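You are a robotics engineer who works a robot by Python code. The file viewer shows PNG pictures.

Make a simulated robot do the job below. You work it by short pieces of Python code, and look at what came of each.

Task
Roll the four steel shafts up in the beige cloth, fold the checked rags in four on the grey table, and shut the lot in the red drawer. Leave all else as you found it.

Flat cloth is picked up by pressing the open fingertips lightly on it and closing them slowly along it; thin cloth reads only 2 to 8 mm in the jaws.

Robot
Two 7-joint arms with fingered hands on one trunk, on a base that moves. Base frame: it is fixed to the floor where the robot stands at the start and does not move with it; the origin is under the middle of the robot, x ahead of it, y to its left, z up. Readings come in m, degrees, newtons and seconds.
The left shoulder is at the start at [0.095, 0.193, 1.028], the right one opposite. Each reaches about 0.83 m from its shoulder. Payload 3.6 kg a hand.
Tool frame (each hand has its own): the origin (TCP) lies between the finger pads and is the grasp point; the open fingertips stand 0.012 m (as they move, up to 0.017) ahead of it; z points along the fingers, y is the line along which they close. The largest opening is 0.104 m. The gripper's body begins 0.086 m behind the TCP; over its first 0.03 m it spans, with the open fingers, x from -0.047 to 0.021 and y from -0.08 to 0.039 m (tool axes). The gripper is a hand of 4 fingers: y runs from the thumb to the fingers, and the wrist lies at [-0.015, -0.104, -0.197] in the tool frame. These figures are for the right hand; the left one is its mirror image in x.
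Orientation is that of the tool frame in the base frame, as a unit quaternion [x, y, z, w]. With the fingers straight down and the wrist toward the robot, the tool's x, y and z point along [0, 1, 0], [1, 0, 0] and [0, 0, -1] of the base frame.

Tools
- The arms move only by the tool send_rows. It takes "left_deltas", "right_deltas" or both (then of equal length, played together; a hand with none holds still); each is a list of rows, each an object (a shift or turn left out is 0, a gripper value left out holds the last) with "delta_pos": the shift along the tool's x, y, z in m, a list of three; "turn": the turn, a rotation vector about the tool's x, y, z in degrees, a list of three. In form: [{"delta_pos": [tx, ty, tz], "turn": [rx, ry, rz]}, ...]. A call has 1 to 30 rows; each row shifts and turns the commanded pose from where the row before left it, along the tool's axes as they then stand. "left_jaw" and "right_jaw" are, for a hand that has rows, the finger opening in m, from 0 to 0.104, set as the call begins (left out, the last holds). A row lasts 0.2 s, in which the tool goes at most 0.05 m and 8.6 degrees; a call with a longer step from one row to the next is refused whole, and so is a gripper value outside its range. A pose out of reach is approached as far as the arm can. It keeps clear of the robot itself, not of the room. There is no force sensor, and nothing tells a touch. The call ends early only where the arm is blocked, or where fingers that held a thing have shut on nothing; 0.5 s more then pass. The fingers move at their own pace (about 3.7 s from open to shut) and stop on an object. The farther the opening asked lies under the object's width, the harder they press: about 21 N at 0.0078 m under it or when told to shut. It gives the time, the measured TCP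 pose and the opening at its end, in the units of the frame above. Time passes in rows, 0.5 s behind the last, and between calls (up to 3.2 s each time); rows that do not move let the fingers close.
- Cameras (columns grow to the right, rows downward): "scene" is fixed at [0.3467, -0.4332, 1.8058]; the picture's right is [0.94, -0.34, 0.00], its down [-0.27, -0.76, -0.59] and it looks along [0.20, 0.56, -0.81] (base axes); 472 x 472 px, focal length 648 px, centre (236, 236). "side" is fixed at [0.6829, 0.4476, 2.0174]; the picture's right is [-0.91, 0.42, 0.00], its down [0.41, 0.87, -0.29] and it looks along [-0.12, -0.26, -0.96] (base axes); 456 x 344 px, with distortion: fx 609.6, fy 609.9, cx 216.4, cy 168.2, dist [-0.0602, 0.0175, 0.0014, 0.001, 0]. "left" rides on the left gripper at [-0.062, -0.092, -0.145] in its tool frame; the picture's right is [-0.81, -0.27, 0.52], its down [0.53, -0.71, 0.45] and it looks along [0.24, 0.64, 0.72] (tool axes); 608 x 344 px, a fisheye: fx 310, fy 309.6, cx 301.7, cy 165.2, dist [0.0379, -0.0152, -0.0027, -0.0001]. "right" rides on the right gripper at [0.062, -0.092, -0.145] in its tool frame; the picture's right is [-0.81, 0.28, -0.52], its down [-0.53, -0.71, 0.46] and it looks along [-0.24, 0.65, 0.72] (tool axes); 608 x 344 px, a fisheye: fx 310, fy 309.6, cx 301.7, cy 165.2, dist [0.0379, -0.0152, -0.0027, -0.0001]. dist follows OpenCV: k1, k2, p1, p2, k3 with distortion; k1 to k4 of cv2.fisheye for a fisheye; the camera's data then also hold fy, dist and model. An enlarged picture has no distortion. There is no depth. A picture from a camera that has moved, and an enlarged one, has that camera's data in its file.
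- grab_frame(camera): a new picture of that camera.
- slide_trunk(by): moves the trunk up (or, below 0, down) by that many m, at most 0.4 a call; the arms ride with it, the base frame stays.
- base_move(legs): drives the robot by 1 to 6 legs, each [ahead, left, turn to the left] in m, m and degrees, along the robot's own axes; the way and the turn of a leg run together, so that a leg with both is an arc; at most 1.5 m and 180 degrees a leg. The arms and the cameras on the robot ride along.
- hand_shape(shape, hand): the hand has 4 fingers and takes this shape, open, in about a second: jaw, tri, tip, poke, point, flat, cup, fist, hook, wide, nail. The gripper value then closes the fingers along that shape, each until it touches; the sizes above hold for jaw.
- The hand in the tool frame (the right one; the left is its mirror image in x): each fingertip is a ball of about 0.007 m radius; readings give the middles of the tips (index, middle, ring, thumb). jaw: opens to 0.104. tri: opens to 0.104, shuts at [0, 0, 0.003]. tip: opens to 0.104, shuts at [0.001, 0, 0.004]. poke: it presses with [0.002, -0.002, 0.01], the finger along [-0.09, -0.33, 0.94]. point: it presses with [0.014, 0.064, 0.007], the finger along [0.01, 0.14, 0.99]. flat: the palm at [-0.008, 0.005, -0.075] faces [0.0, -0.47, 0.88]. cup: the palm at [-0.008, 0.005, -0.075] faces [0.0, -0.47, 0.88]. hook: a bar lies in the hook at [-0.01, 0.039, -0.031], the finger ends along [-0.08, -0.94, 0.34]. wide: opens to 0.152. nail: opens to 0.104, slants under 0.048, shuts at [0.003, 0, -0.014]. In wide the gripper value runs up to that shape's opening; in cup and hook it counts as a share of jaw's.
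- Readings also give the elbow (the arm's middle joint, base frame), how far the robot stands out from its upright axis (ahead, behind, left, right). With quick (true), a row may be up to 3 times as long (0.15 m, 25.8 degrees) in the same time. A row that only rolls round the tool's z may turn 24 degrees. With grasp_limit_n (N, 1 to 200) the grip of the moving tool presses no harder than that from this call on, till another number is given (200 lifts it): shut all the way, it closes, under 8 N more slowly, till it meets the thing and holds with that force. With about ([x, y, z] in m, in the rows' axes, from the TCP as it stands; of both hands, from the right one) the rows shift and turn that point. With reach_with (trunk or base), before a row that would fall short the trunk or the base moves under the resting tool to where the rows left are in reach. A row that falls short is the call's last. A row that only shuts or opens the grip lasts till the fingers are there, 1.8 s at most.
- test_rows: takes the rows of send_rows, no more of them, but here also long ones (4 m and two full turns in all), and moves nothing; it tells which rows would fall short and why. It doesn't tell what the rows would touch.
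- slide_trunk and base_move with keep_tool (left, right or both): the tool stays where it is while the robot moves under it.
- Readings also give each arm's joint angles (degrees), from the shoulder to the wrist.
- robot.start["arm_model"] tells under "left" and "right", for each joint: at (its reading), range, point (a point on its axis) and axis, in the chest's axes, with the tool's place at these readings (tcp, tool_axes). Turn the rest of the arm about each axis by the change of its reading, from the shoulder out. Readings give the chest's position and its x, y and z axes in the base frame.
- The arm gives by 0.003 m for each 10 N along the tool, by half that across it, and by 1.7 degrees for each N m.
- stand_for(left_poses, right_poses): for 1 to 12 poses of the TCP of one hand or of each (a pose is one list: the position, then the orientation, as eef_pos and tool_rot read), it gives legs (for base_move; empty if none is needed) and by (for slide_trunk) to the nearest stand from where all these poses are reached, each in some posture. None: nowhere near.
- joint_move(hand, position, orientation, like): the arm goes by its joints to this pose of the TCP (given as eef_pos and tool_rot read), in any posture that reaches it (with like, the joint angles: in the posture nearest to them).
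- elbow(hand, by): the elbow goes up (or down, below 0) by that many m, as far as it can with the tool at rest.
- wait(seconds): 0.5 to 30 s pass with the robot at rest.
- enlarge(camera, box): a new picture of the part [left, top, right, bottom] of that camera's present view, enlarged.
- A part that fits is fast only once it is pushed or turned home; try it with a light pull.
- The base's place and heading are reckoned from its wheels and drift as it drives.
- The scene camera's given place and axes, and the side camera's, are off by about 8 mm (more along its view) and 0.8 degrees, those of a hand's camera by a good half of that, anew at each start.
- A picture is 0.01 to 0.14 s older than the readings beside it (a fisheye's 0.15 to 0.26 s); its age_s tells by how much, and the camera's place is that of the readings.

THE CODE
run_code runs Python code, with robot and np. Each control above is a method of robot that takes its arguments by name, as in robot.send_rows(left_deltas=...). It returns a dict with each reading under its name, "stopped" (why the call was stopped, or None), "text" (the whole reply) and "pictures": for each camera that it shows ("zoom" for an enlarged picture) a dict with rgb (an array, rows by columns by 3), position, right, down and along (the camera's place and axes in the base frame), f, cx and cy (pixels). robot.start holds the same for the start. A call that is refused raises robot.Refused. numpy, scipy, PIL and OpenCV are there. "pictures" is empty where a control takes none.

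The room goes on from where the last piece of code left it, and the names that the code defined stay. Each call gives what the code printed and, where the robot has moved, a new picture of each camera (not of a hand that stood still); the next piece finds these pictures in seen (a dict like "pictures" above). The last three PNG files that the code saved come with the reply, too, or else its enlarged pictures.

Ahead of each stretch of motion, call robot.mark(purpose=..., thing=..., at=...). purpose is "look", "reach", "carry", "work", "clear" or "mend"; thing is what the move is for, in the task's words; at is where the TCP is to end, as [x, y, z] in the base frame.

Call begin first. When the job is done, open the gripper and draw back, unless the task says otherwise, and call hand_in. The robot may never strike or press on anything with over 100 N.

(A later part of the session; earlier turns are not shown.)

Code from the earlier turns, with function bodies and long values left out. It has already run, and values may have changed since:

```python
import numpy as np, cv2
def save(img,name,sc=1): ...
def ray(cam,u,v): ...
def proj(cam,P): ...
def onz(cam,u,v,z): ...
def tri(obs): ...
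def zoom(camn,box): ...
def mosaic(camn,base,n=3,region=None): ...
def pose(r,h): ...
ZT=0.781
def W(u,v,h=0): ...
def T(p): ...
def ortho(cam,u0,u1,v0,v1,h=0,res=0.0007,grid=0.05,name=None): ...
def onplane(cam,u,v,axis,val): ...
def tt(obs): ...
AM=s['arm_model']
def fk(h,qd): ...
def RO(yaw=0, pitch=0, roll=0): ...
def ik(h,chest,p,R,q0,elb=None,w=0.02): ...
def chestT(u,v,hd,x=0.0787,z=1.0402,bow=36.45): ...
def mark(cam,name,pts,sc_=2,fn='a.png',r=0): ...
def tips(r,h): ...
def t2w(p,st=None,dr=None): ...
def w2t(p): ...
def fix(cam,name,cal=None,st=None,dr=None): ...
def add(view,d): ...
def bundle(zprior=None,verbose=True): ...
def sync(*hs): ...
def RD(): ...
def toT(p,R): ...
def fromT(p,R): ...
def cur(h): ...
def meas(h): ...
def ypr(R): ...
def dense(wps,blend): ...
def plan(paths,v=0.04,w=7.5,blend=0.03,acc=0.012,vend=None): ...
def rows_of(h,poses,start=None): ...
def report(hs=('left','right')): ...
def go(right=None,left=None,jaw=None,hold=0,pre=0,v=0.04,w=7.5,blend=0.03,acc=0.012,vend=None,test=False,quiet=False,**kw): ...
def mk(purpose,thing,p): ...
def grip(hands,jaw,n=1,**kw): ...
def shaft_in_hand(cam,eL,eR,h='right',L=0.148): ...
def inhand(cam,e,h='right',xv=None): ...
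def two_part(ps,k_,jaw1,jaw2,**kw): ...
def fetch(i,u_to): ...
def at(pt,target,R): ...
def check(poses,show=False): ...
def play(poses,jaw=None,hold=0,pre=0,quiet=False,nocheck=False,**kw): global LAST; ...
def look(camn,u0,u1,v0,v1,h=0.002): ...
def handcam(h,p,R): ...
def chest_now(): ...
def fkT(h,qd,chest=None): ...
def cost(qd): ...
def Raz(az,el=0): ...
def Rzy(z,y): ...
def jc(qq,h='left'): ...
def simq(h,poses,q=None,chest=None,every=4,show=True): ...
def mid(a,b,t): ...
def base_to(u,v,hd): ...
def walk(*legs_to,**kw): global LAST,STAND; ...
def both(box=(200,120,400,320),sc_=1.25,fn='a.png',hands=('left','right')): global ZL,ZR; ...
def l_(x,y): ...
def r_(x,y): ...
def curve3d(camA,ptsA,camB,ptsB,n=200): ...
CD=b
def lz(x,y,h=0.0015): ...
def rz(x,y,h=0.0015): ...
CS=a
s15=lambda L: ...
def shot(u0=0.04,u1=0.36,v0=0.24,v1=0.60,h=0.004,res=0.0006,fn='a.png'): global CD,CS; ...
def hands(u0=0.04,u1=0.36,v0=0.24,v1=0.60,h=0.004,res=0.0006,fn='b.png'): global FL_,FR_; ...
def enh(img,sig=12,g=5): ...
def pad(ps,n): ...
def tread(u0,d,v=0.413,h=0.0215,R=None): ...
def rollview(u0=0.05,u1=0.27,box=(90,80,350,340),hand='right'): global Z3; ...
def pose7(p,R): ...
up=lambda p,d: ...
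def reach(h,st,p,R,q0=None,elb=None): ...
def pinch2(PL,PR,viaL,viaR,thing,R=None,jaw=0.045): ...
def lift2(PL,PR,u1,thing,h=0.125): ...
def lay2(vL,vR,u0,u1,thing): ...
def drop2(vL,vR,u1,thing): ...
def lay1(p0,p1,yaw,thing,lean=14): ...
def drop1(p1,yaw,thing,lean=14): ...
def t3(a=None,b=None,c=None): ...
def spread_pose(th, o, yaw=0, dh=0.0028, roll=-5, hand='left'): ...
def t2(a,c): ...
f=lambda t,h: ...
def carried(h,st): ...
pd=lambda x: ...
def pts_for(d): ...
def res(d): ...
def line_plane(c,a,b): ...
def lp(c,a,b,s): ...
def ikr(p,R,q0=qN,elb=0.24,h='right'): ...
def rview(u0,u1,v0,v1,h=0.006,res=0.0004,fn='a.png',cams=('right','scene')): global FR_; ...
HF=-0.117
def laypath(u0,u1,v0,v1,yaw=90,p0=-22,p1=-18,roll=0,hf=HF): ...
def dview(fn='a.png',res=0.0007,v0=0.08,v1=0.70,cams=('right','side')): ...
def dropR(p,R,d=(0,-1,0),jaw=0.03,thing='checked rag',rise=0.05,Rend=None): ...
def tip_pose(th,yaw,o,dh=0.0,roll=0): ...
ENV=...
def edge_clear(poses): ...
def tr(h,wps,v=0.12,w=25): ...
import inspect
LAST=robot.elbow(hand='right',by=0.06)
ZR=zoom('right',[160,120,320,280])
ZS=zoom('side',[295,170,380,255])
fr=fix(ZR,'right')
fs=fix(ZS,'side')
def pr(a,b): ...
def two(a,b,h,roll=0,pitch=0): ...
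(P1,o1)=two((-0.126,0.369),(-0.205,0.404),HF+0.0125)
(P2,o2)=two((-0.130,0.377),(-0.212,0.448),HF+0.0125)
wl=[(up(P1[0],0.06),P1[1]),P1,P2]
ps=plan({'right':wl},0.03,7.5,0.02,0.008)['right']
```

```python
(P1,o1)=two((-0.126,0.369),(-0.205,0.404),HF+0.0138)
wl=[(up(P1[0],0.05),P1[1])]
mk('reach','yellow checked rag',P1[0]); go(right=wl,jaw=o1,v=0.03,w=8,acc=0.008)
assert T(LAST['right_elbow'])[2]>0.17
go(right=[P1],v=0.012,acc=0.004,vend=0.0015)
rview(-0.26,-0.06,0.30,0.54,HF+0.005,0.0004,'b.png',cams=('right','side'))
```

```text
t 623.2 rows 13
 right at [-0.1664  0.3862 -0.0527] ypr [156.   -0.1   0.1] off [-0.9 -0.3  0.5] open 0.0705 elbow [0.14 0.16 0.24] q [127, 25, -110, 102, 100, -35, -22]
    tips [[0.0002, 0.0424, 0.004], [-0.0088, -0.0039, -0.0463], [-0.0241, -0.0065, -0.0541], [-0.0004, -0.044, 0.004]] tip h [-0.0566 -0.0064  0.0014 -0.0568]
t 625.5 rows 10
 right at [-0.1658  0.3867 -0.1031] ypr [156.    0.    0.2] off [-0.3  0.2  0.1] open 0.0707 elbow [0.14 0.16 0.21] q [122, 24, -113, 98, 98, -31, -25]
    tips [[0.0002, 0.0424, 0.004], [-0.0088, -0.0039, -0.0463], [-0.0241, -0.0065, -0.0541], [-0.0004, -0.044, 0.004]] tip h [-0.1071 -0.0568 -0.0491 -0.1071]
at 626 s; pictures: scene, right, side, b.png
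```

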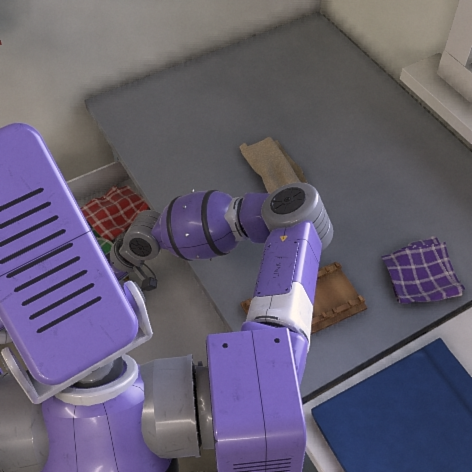

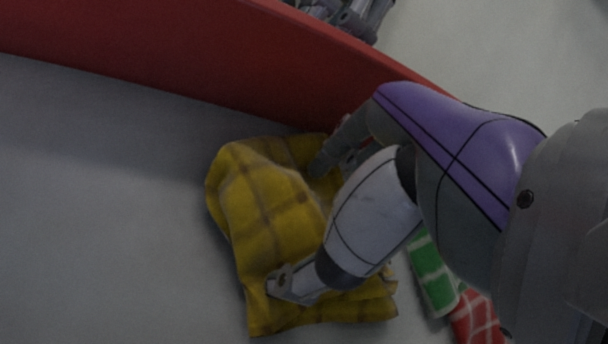

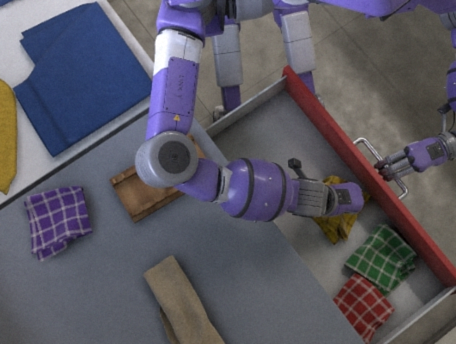

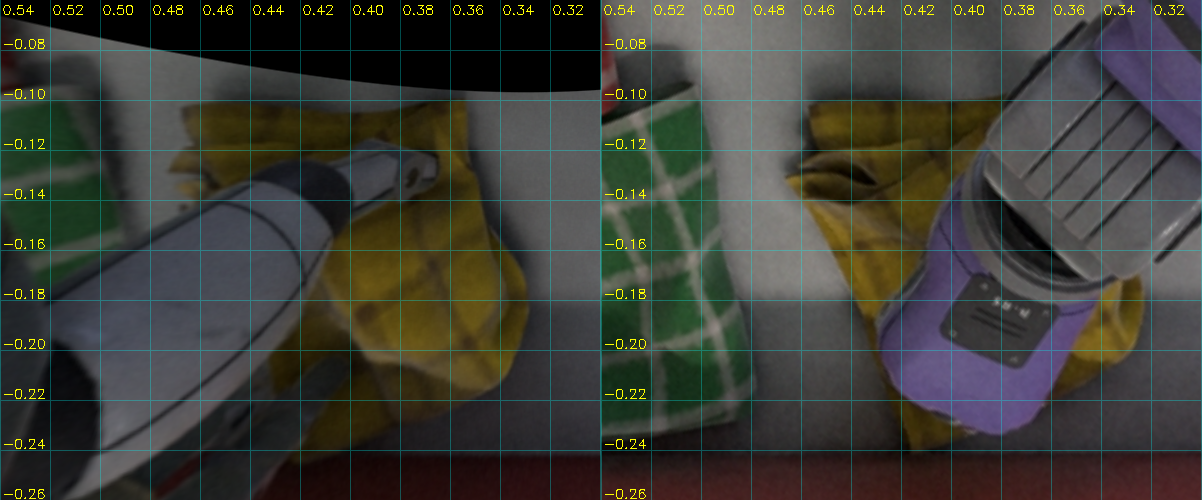

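```python
(P2,o2)=two((-0.130,0.379),(-0.212,0.452),HF+0.0128); print(o2)
mk('work','yellow checked rag',P2[0]); go(right=[(up(P1[0],-0.0008),P1[1]),P2],jaw=o2,v=0.005,w=2.5,acc=0.003,blend=0.001,hold=1)
ZR=zoom('right',[130,60,410,340]); save(ZR['rgb'],'a.png')
rview(-0.26,-0.06,0.30,0.54,HF+0.005,0.0004,'b.png',cams=('right','side'))
```

```text
0.09428615577567145
t 628.0 rows 10
 right at [-0.1714  0.415  -0.1038] ypr [138.2  -0.1   0.1] off [-0.4 -0.5  0.4] open 0.092 elbow [0.12 0.18 0.23] q [125, 20, -118, 98, 74, -26, 16]
    tips [[0.0, 0.054, 0.0023], [-0.0088, -0.0039, -0.0463], [-0.0241, -0.0065, -0.0541], [0.0, -0.0555, 0.0035]] tip h [-0.106  -0.0575 -0.0497 -0.1074]
at 628 s; pictures: scene, right, side, a.png, b.png
```

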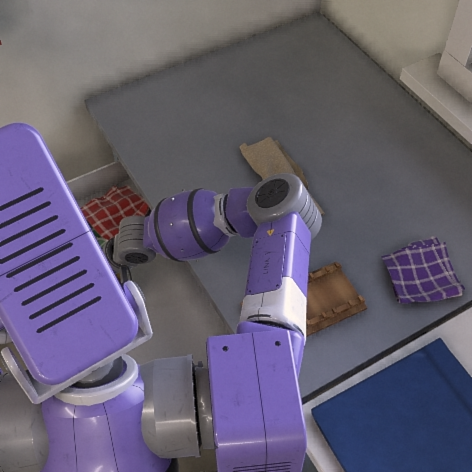

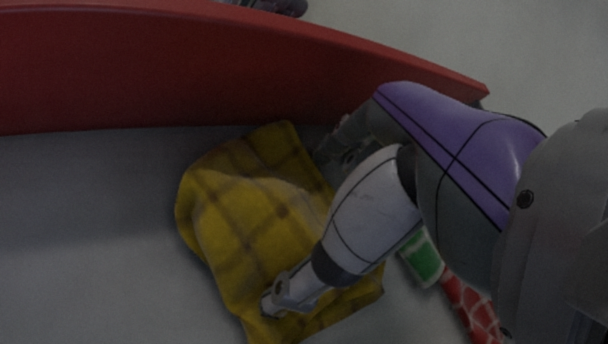

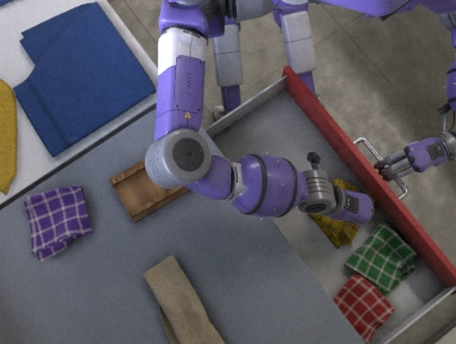

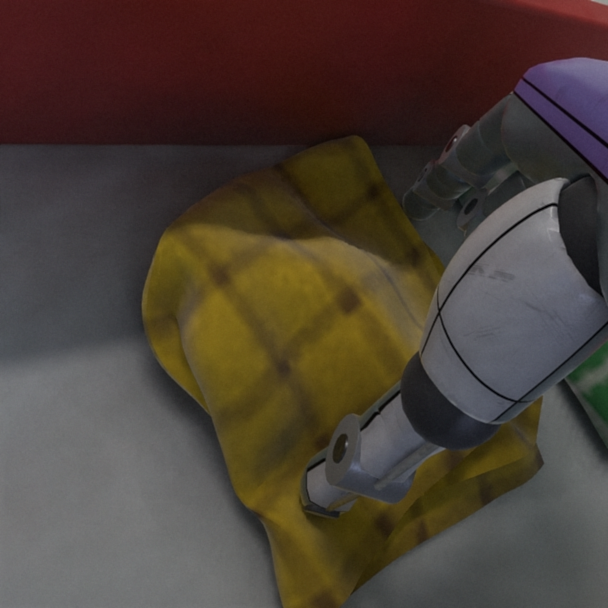

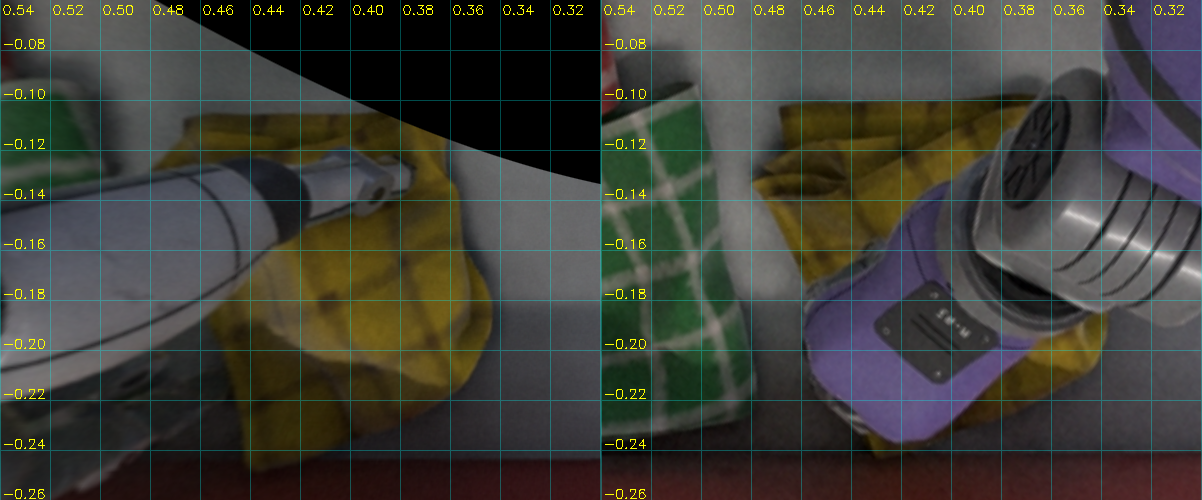

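```python
wl=[(up(P2[0],0.03),P2[1]),((-0.15,0.385,HF+0.085),RO(140))]
mk('clear','yellow checked rag',wl[-1][0]); go(right=wl,jaw=0.07,v=0.025,acc=0.006,blend=0.02)
ZR=zoom('right',[130,100,370,340]); ZS=zoom('side',[295,170,380,255])
save(np.hstack([cv2.resize(z['rgb'],(800,800),interpolation=cv2.INTER_CUBIC) for z in (ZR,ZS)]),'a.png')
rview(-0.26,-0.06,0.30,0.54,HF+0.005,0.0004,'b.png',cams=('right','side'))
```

```text
t 630.0 rows 8
 right at [-0.1493  0.3848 -0.0319] ypr [139.8  -0.2   0.1] off [ 0.7 -0.2  0.1] open 0.0699 elbow [0.15 0.15 0.28] q [135, 28, -116, 110, 82, -30, 11]
    tips [[0.0006, 0.0421, 0.0041], [-0.0088, -0.0039, -0.0463], [-0.0241, -0.0065, -0.0541], [0.0, -0.0425, 0.0029]] tip h [-0.0358  0.0144  0.0221 -0.035 ]
at 630 s; pictures: scene, right, side, a.png, b.png
```

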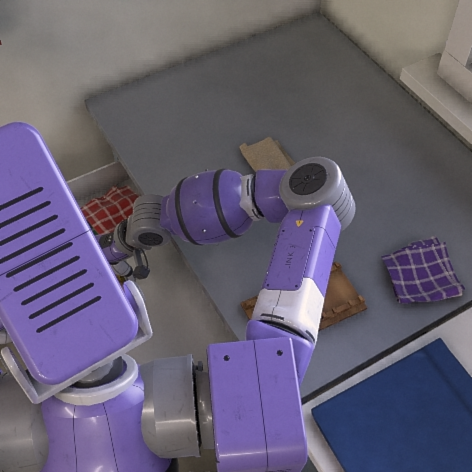

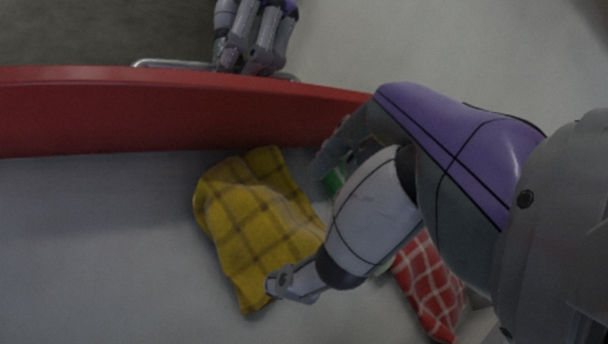

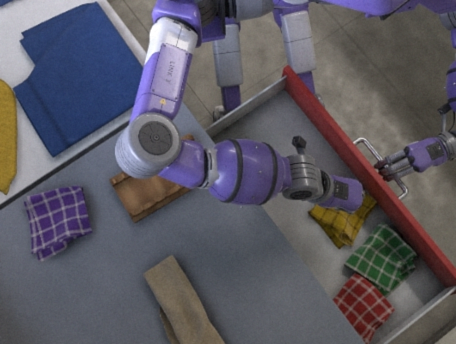

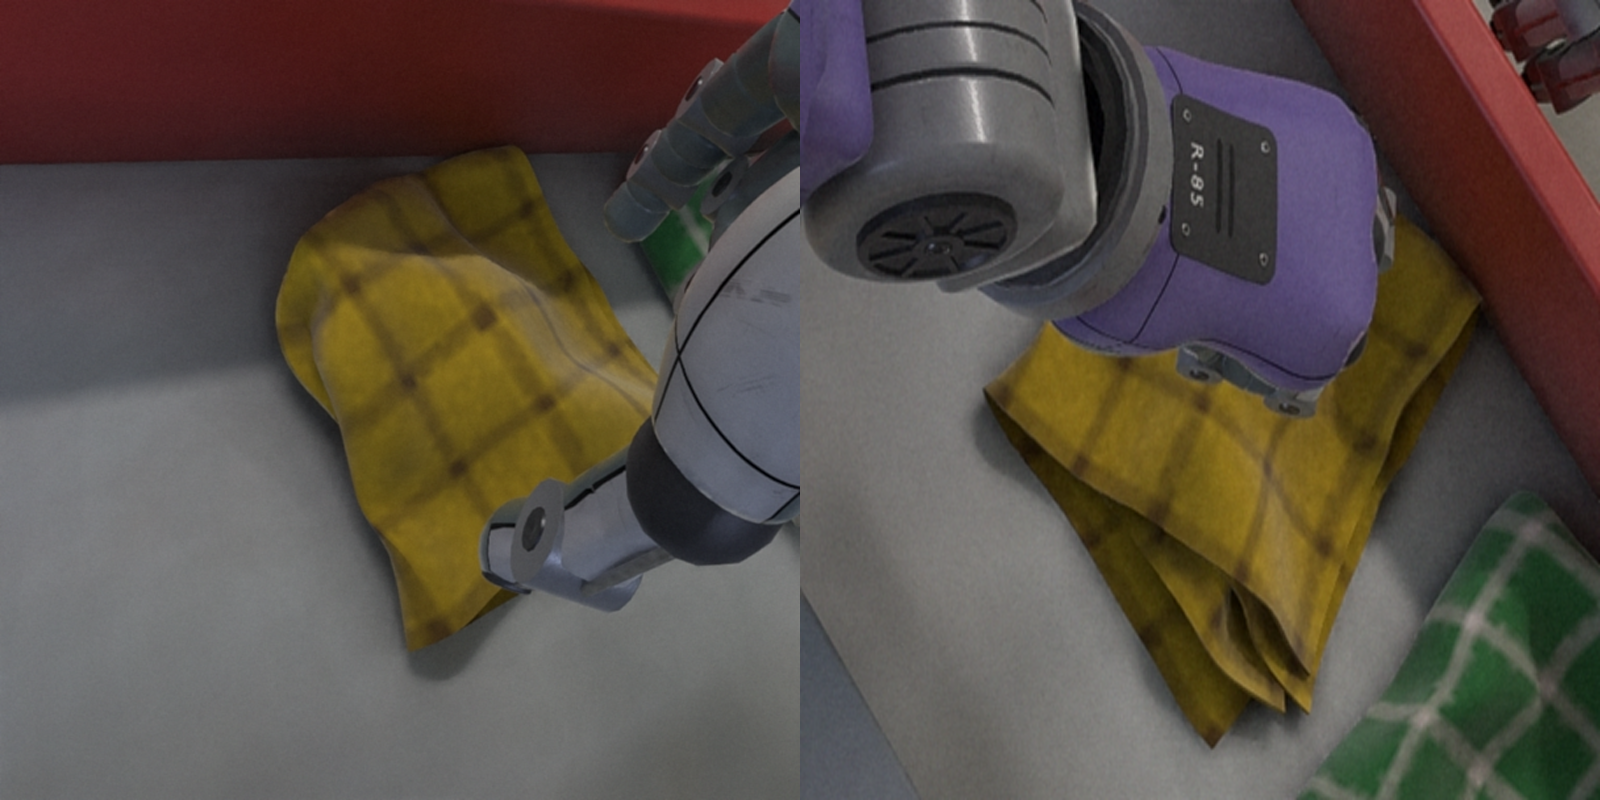

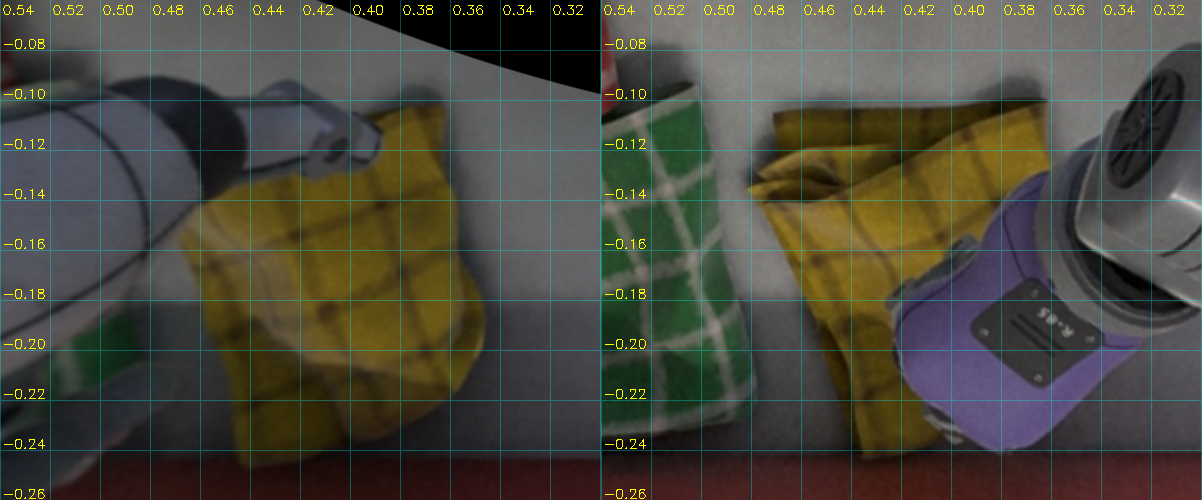

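```python
fr=fix(ZR,'right'); fs=fix(ZS,'side')
for nm,(a,b) in dict(A=((518,147),(680,297)),B=((412,650),(186,390)),g1=((457,467),(318,375)),g2=((545,402),(400,398)),g5=((530,212),(615,352)),g6=((578,282),(568,445))).items():
    p,e=pr(a,b); print(nm,np.round(p[:2],3),'h',round(p[2]-HF,4),e)
shot(0.24,0.50,-0.03,0.21,0.005,0.0004,'a.png')
save(np.hstack([cv2.resize(CS['rgb'],(700,int(700*CS['rgb'].shape[0]/CS['rgb'].shape[1])))[:530],cv2.resize(CD['rgb'],(700,int(700*CD['rgb'].shape[0]/CD['rgb'].shape[1])))[:530]]),'b.png')
```

```text
A [-0.239  0.435] h 0.0163 [0.0001, 0.0001]
B [-0.102  0.362] h 0.0052 [0.0009, 0.0009]
g1 [-0.139  0.384] h 0.0095 [0.003, 0.003]
g2 [-0.149  0.405] h 0.0312 [0.0013, 0.0013]
g5 [-0.215  0.433] h 0.0132 [0.0005, 0.0005]
g6 [-0.189  0.442] h 0.0139 [0.0003, 0.0003]
at 630 s; pictures: a.png, b.png
```

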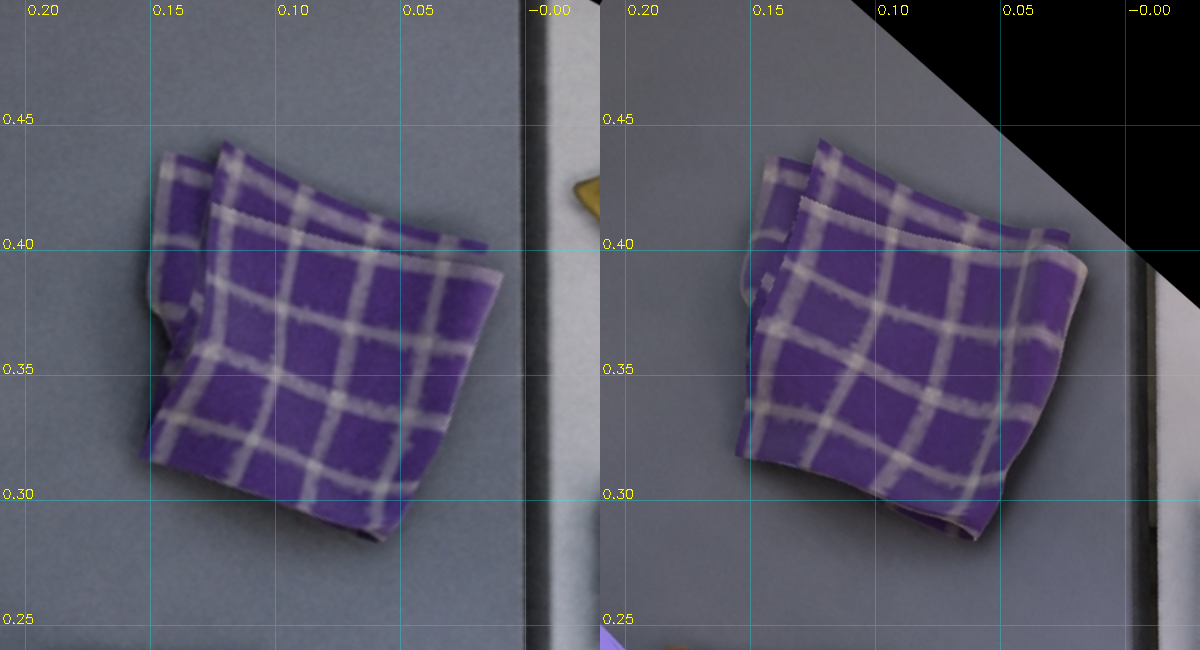

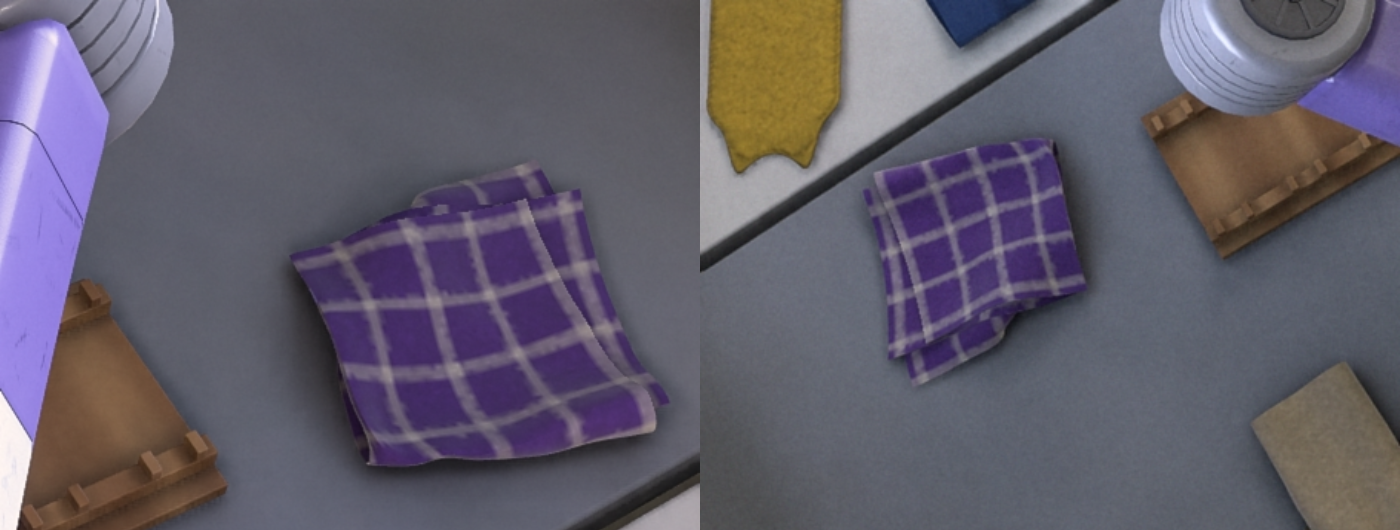

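```python
Pp=np.array([0.356,0.083,0.0105]); Rp=RO(67)
wl=[((-0.11,0.35,0.085),RO(125)),((0.12,0.22,0.10),RO(92)),((0.345,0.09,0.085),Rp),(up(Pp,0.04),Rp)]
print(tr('right',wl+[(Pp,Rp)]))
ps=plan({'right':wl},0.04,7.5,0.07,0.01)['right']; print(edge_clear(ps)[:14]); _=simq('right',ps,every=4)
for u in(-0.045,-0.05,-0.055):
    print(u,[edge_clear([(np.array([u,0.44,HF+dh]),RO(90,0,r)) for dh in(0.014,0.04,0.07,0.10)]).tolist() for r in(-8,-12,-15)])
```

```text
every row is in reach
[0.125 0.124 0.127 0.137 0.147 0.145 0.141 0.142 0.144 0.146 0.148 0.148 0.147 0.145]
right 0 [ 126.   32. -105.  111.   78.  -40.   10.] tcp [-0.15  0.38 -0.03] elbow [0.16 0.15 0.24] wrist [-0.06  0.33  0.17] err 0.0
right 4 [115.  43. -74. 125.  75. -67.  23.] tcp [-0.1   0.35  0.07] elbow [0.19 0.09 0.21] wrist [-0.03  0.27  0.27] err 0.0
right 8 [106.  72. -58. 136.  80. -69.  25.] tcp [0.03 0.27 0.09] elbow [ 0.22 -0.06  0.22] wrist [0.07 0.17 0.29] err 0.0
right 12 [ 93. 102. -52. 131.  91. -54.  13.] tcp [0.17 0.19 0.1 ] elbow [ 0.19 -0.2   0.29] wrist [0.18 0.09 0.29] err 0.0
right 16 [ 95. 113. -63. 113. 103. -46.  -5.] tcp [0.3  0.11 0.09] elbow [ 0.15 -0.24  0.31] wrist [0.28 0.01 0.28] err 0.0
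right 20 [ 96. 112. -72. 103. 107. -41. -13.] tcp [0.36 0.08 0.05] elbow [ 0.15 -0.24  0.3 ] wrist [ 0.33 -0.02  0.25] err 0.0001
-0.045 [[0.009, 0.014, 0.016, 0.04], [0.016, 0.018, 0.02, 0.043], [0.021, 0.021, 0.024, 0.046]]
-0.05 [[0.014, 0.019, 0.021, 0.042], [0.021, 0.023, 0.025, 0.046], [0.026, 0.026, 0.028, 0.048]]
-0.055 [[0.019, 0.024, 0.025, 0.045], [0.026, 0.028, 0.03, 0.048], [0.031, 0.031, 0.033, 0.051]]
at 630 s; pictures: scene, side
```

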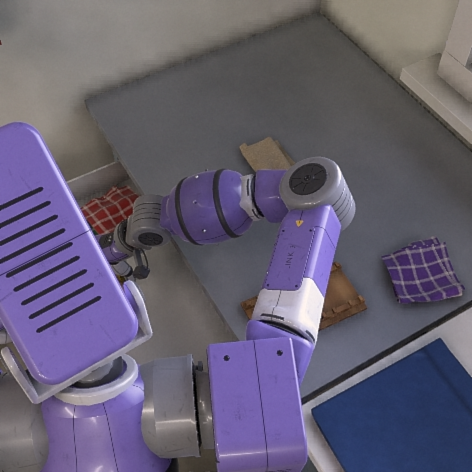

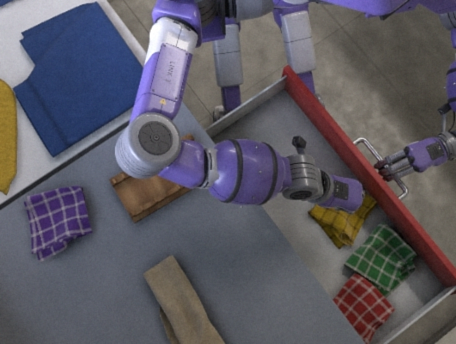

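```python
mk('reach','purple checked rag',Pp); go(right=wl,jaw=0.048,v=0.04,w=7.5,acc=0.01,blend=0.07)
ZR=zoom('right',[130,100,370,340]); save(ZR['rgb'],'a.png')
rview(0.26,0.46,-0.02,0.18,0.006,0.0004,'b.png',cams=('right','scene'))
```

```text
t 634.6 rows 21
 right at [0.3563 0.0825 0.0504] ypr [67.2  0.   0. ] off [ 0.3 -0.5 -0.1] open 0.0478 elbow [ 0.16 -0.26  0.21] q [144, 111, -101, 103, 91, -61, -10]
    tips [[0.0001, 0.0307, 0.0043], [-0.0088, -0.0039, -0.0463], [-0.0244, -0.0068, -0.0561], [0.0002, -0.0319, 0.003]] tip h [0.0461 0.0967 0.1065 0.0474]
at 635 s; pictures: scene, right, side, a.png, b.png
```

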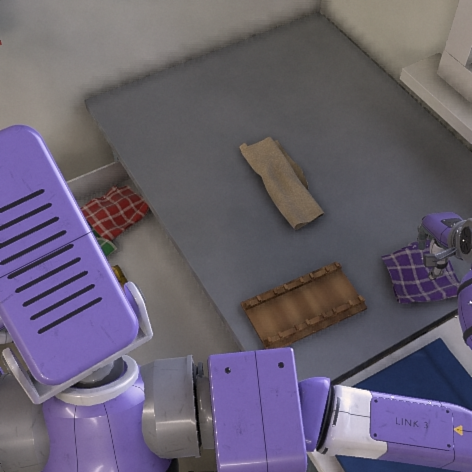

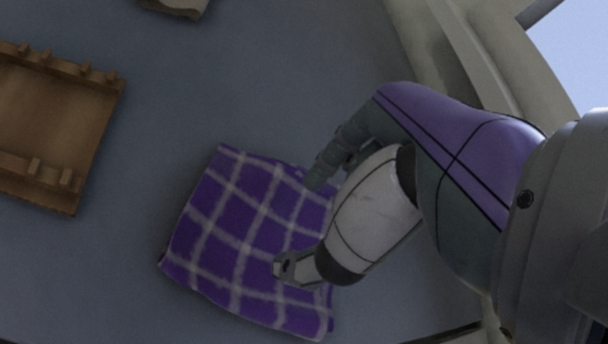

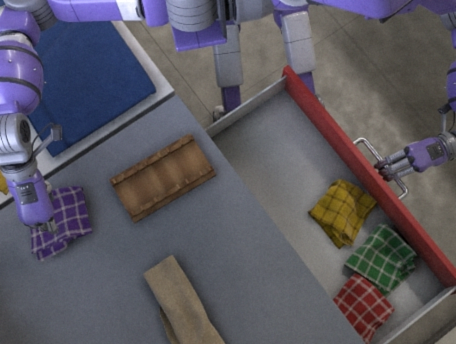

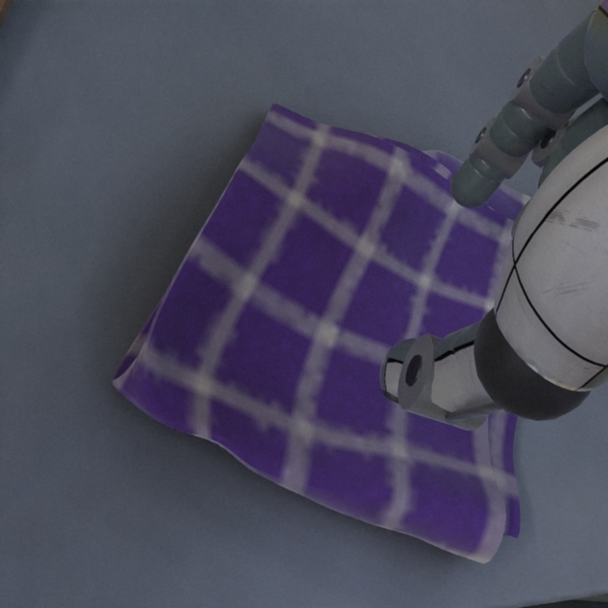

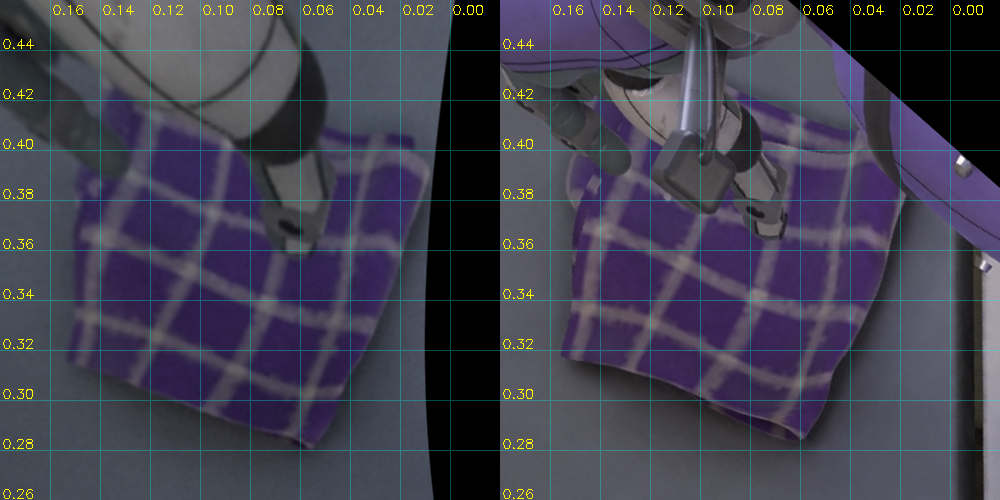

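```python
Pp=np.array([0.3555,0.083,0.0108])
mk('reach','purple checked rag',Pp); go(right=[(Pp,Rp)],v=0.012,acc=0.004,vend=0.001)
ZR=zoom('right',[130,100,370,340]); save(ZR['rgb'],'a.png')
```

```text
t 636.7 rows 10
 right at [0.3559 0.0838 0.0136] ypr [67.2 -0.4 -0.2] off [0.4 0.8 2.8] open 0.0478 elbow [ 0.16 -0.26  0.21] q [142, 111, -106, 103, 91, -53, -11]
    tips [[0.0001, 0.0307, 0.0043], [-0.0088, -0.0039, -0.0463], [-0.0244, -0.0068, -0.0561], [-0.001, -0.0332, 0.0025]] tip h [0.0095 0.0599 0.0697 0.0109]
at 637 s; pictures: scene, right, side, a.png
```

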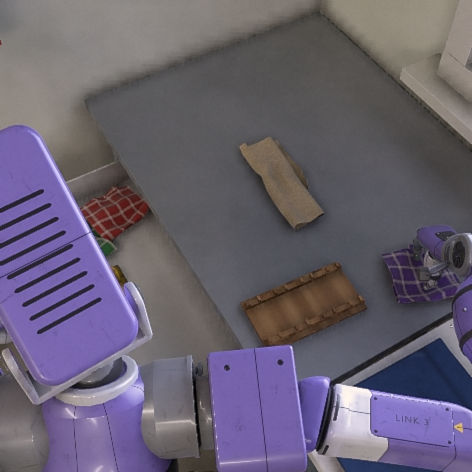

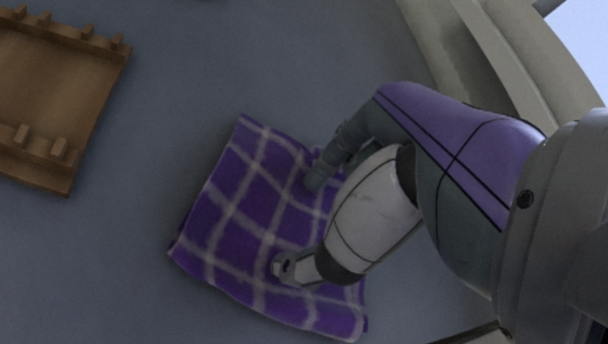

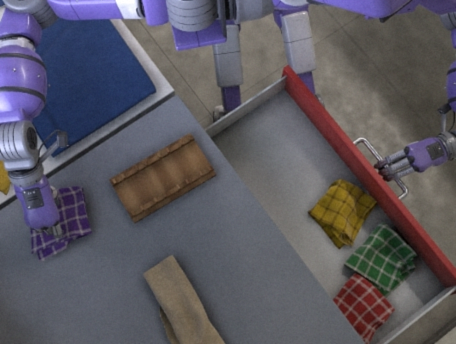

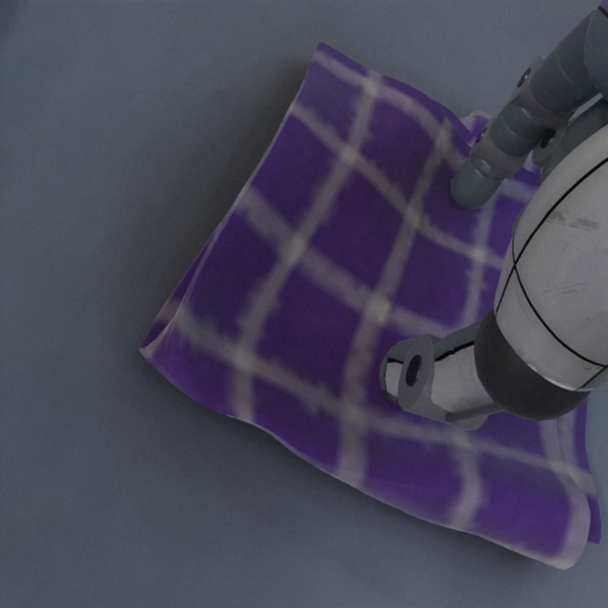

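```python
mk('work','purple checked rag',Pp); grip(['right'],0.0,n=2,grasp_limit_n=20)
ZR=zoom('right',[130,100,370,340]); ZS=zoom('scene',[372,200,472,320]); save(np.hstack([ZR['rgb'],cv2.resize(ZS['rgb'],(608,608))]),'a.png')
```

```text
t 640.2 rows 2
 right at [0.3561 0.0837 0.0136] ypr [67.2 -0.4 -0.1] off [0.6 0.7 2.8] open 0.0055 elbow [ 0.16 -0.26  0.21] q [146, 112, -109, 103, 90, -54, -11]
    tips [[0.0014, 0.0108, 0.0035], [-0.0094, -0.0028, -0.0552], [-0.0261, -0.0066, -0.0632], [-0.0011, -0.0048, 0.0018]] tip h [0.0102 0.0688 0.0768 0.0118]
at 640 s; pictures: scene, right, side, a.png
```

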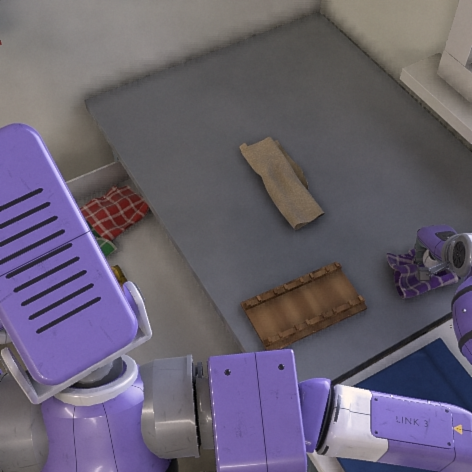

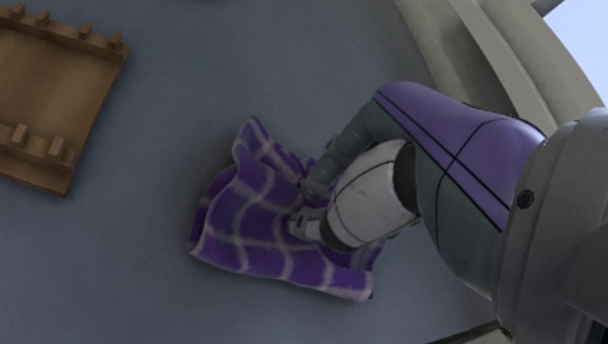

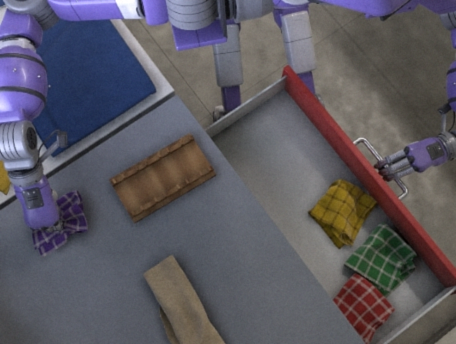

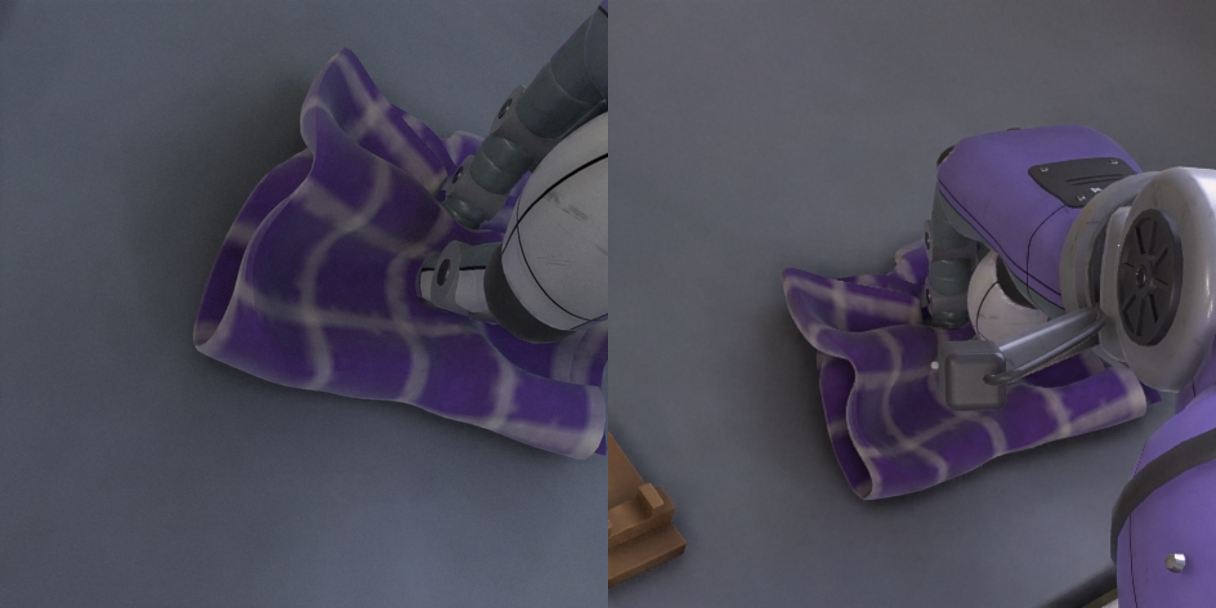

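```python
wl=[(up(Pp,0.05),Rp),((0.31,0.14,0.11),RO(74))]
mk('carry','purple checked rag',wl[-1][0]); go(right=wl,v=0.02,acc=0.004,blend=0.04)
ZL=zoom('left',[290,0,450,140]); ZR=zoom('right',[170,120,390,330]); ZS=zoom('scene',[340,160,460,280])
save(np.hstack([cv2.resize(z['rgb'],(600,600)) for z in (ZL,ZS,ZR)]),'a.png')
```

```text
t 643.5 rows 12
 right at [0.3103 0.1401 0.1092] ypr [73.9  0.   0. ] off [ 0.3  0.1 -0.8] open 0.0055 elbow [ 0.18 -0.23  0.23] q [150, 104, -98, 109, 92, -69, -3]
    tips [[0.0014, 0.0108, 0.0035], [-0.0091, -0.0021, -0.0588], [-0.0251, -0.0041, -0.0653], [-0.0014, -0.0049, 0.0024]] tip h [0.1057 0.168  0.1745 0.1068]
at 644 s; pictures: scene, right, side, a.png
```

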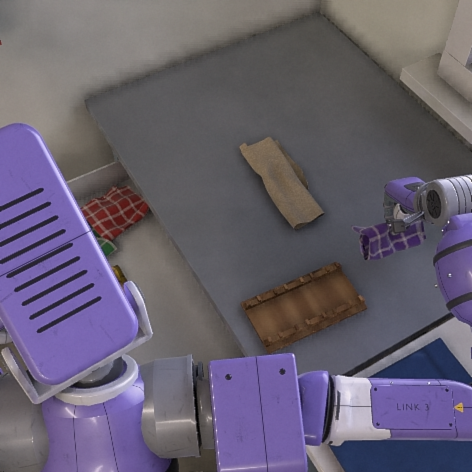

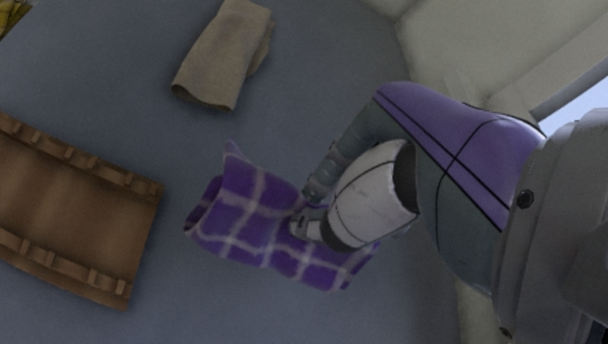

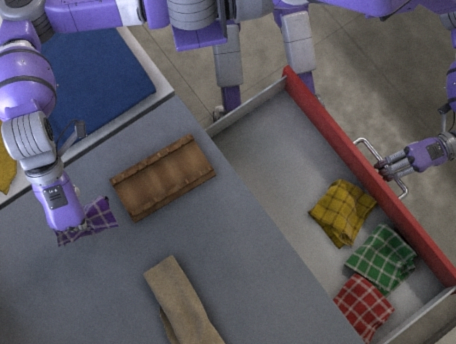

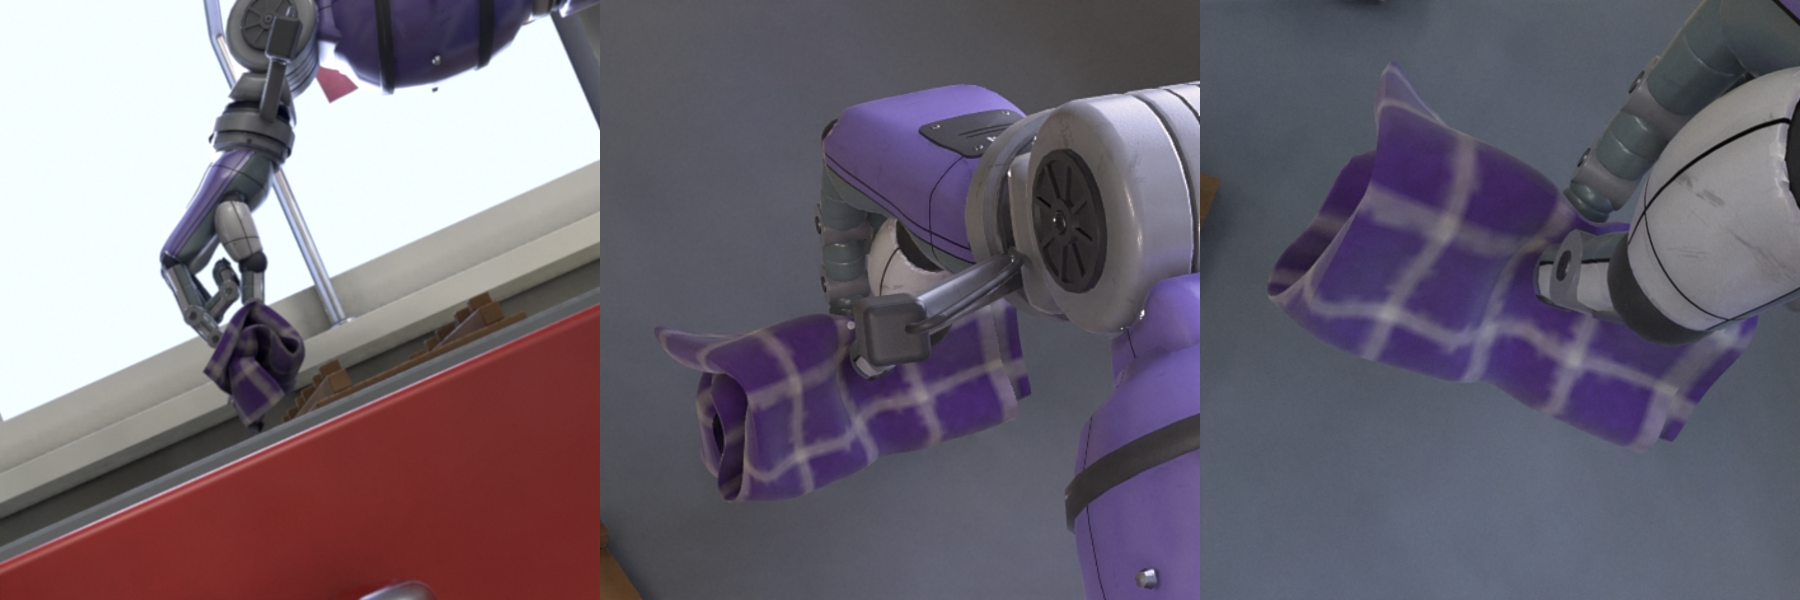

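```python
fr=fix(ZR,'right'); fs=fix(ZS,'scene'); p,R=meas('right')
def pq(a,b): 
    q,e=tt([(fr,a[0]*608/600,a[1]*608/600),(fs,b[0]*472/600,b[1]*472/600)]); return np.round(R.inv().apply(q-p),3),e
for nm,(a,b) in dict(closed=((72,292),(128,498)),tipA=((190,63),(56,328)),far1=((440,447),(415,410)),far2=((475,440),(430,393)),x=((280,335),(255,422))).items(): print(nm,*pq(a,b))
```

```text
closed [ 0.057 -0.031  0.025] [0.0017, 0.0017]
tipA [0.061 0.039 0.017] [0.0022, 0.0022]
far1 [-0.05  -0.022  0.023] [0.0026, 0.0026]
far2 [-0.058 -0.017  0.021] [0.0016, 0.0016]
x [ 0.02  -0.036 -0.017] [0.0008, 0.0008]
at 644 s; pictures: none, as the robot has not moved
```

```python
wl=[((0.12,0.31,0.125),RO(82)),((-0.088,0.475,0.11),RO(90,0,-3)),((-0.088,0.482,HF+0.092),RO(90,0,-6))]
print(tr('right',wl))
mk('carry','purple checked rag',wl[-1][0]); go(right=wl,v=0.028,acc=0.005,blend=0.05)
ZR=zoom('right',[130,60,410,340]); save(ZR['rgb'],'a.png')
rview(-0.20,0.02,0.34,0.58,HF+0.03,0.0004,'b.png',cams=('right','side'))
```

```text
every row is in reach
t 649.6 rows 29
 right at [-0.0882  0.4815 -0.0261] ypr [89.9 -0.1 -6. ] off [-0.2 -0.5 -1.1] open 0.0055 elbow [0.12 0.18 0.25] q [128, 21, -106, 99, 51, -61, 67]
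    tips [[0.0014, 0.0108, 0.0035], [-0.0091, -0.0021, -0.0588], [-0.0251, -0.0041, -0.0653], [-0.0014, -0.0049, 0.0024]] tip h [-0.0297  0.0333  0.0415 -0.0283]
at 650 s; pictures: scene, right, side, a.png, b.png
```

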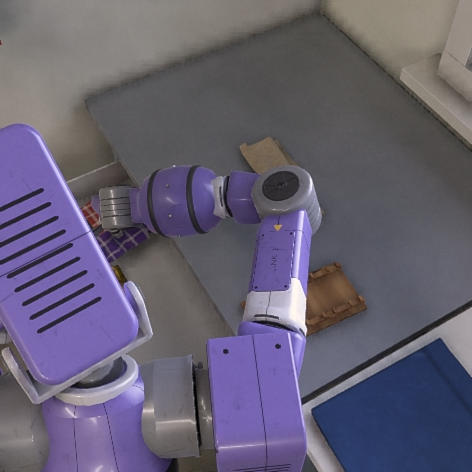

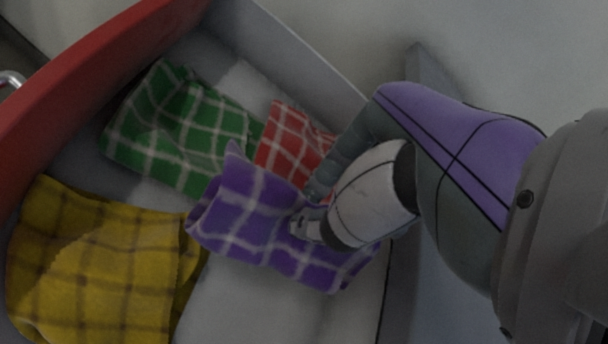

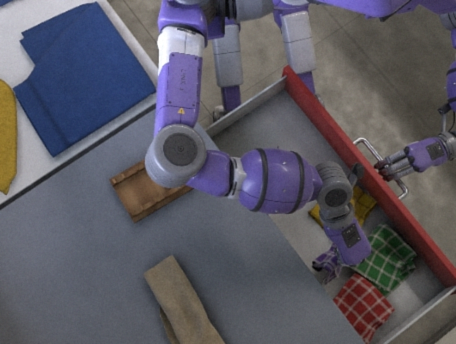

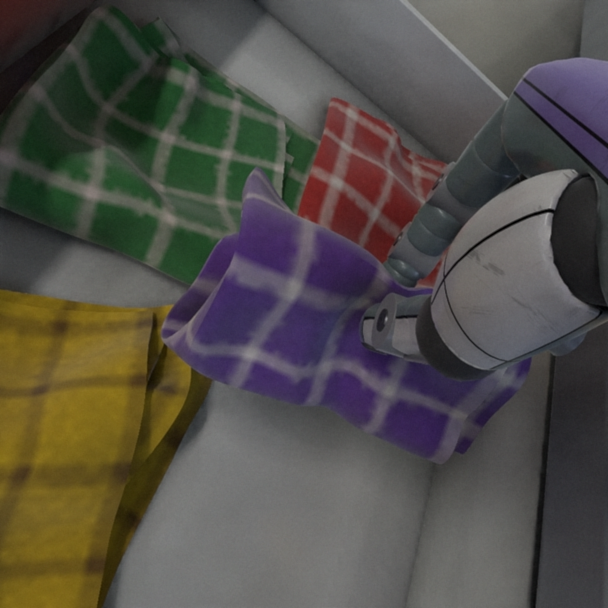

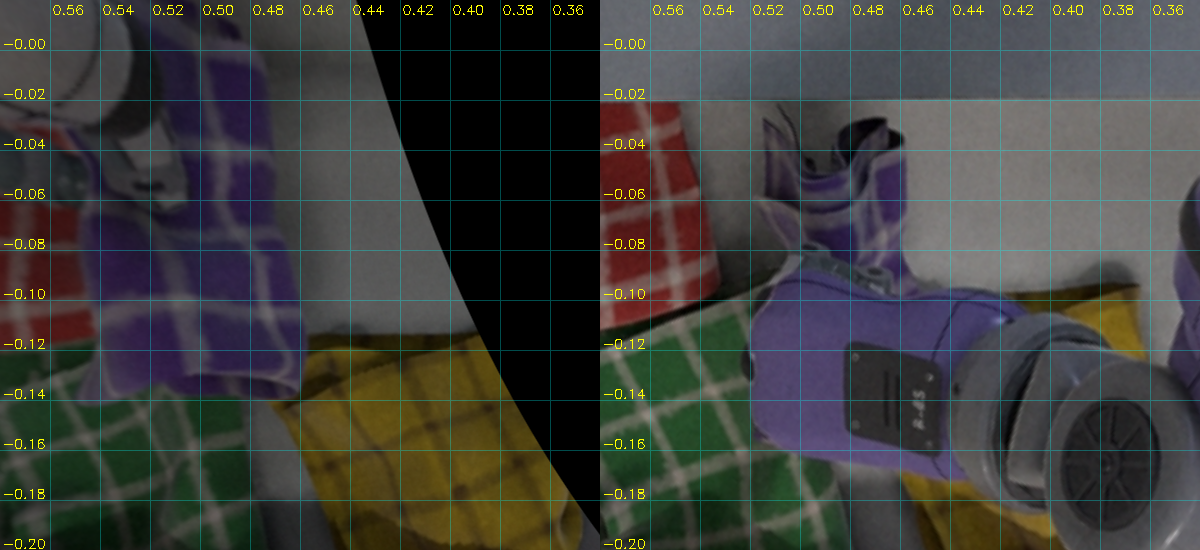

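```python
ZS=zoom('scene',[80,195,170,285]); ZD=zoom('side',[295,230,375,290])
save(np.hstack([cv2.resize(ZS['rgb'],(700,700)),cv2.resize(ZD['rgb'],(930,700))]),'a.png')
```

```text
at 650 s; pictures: a.png
```

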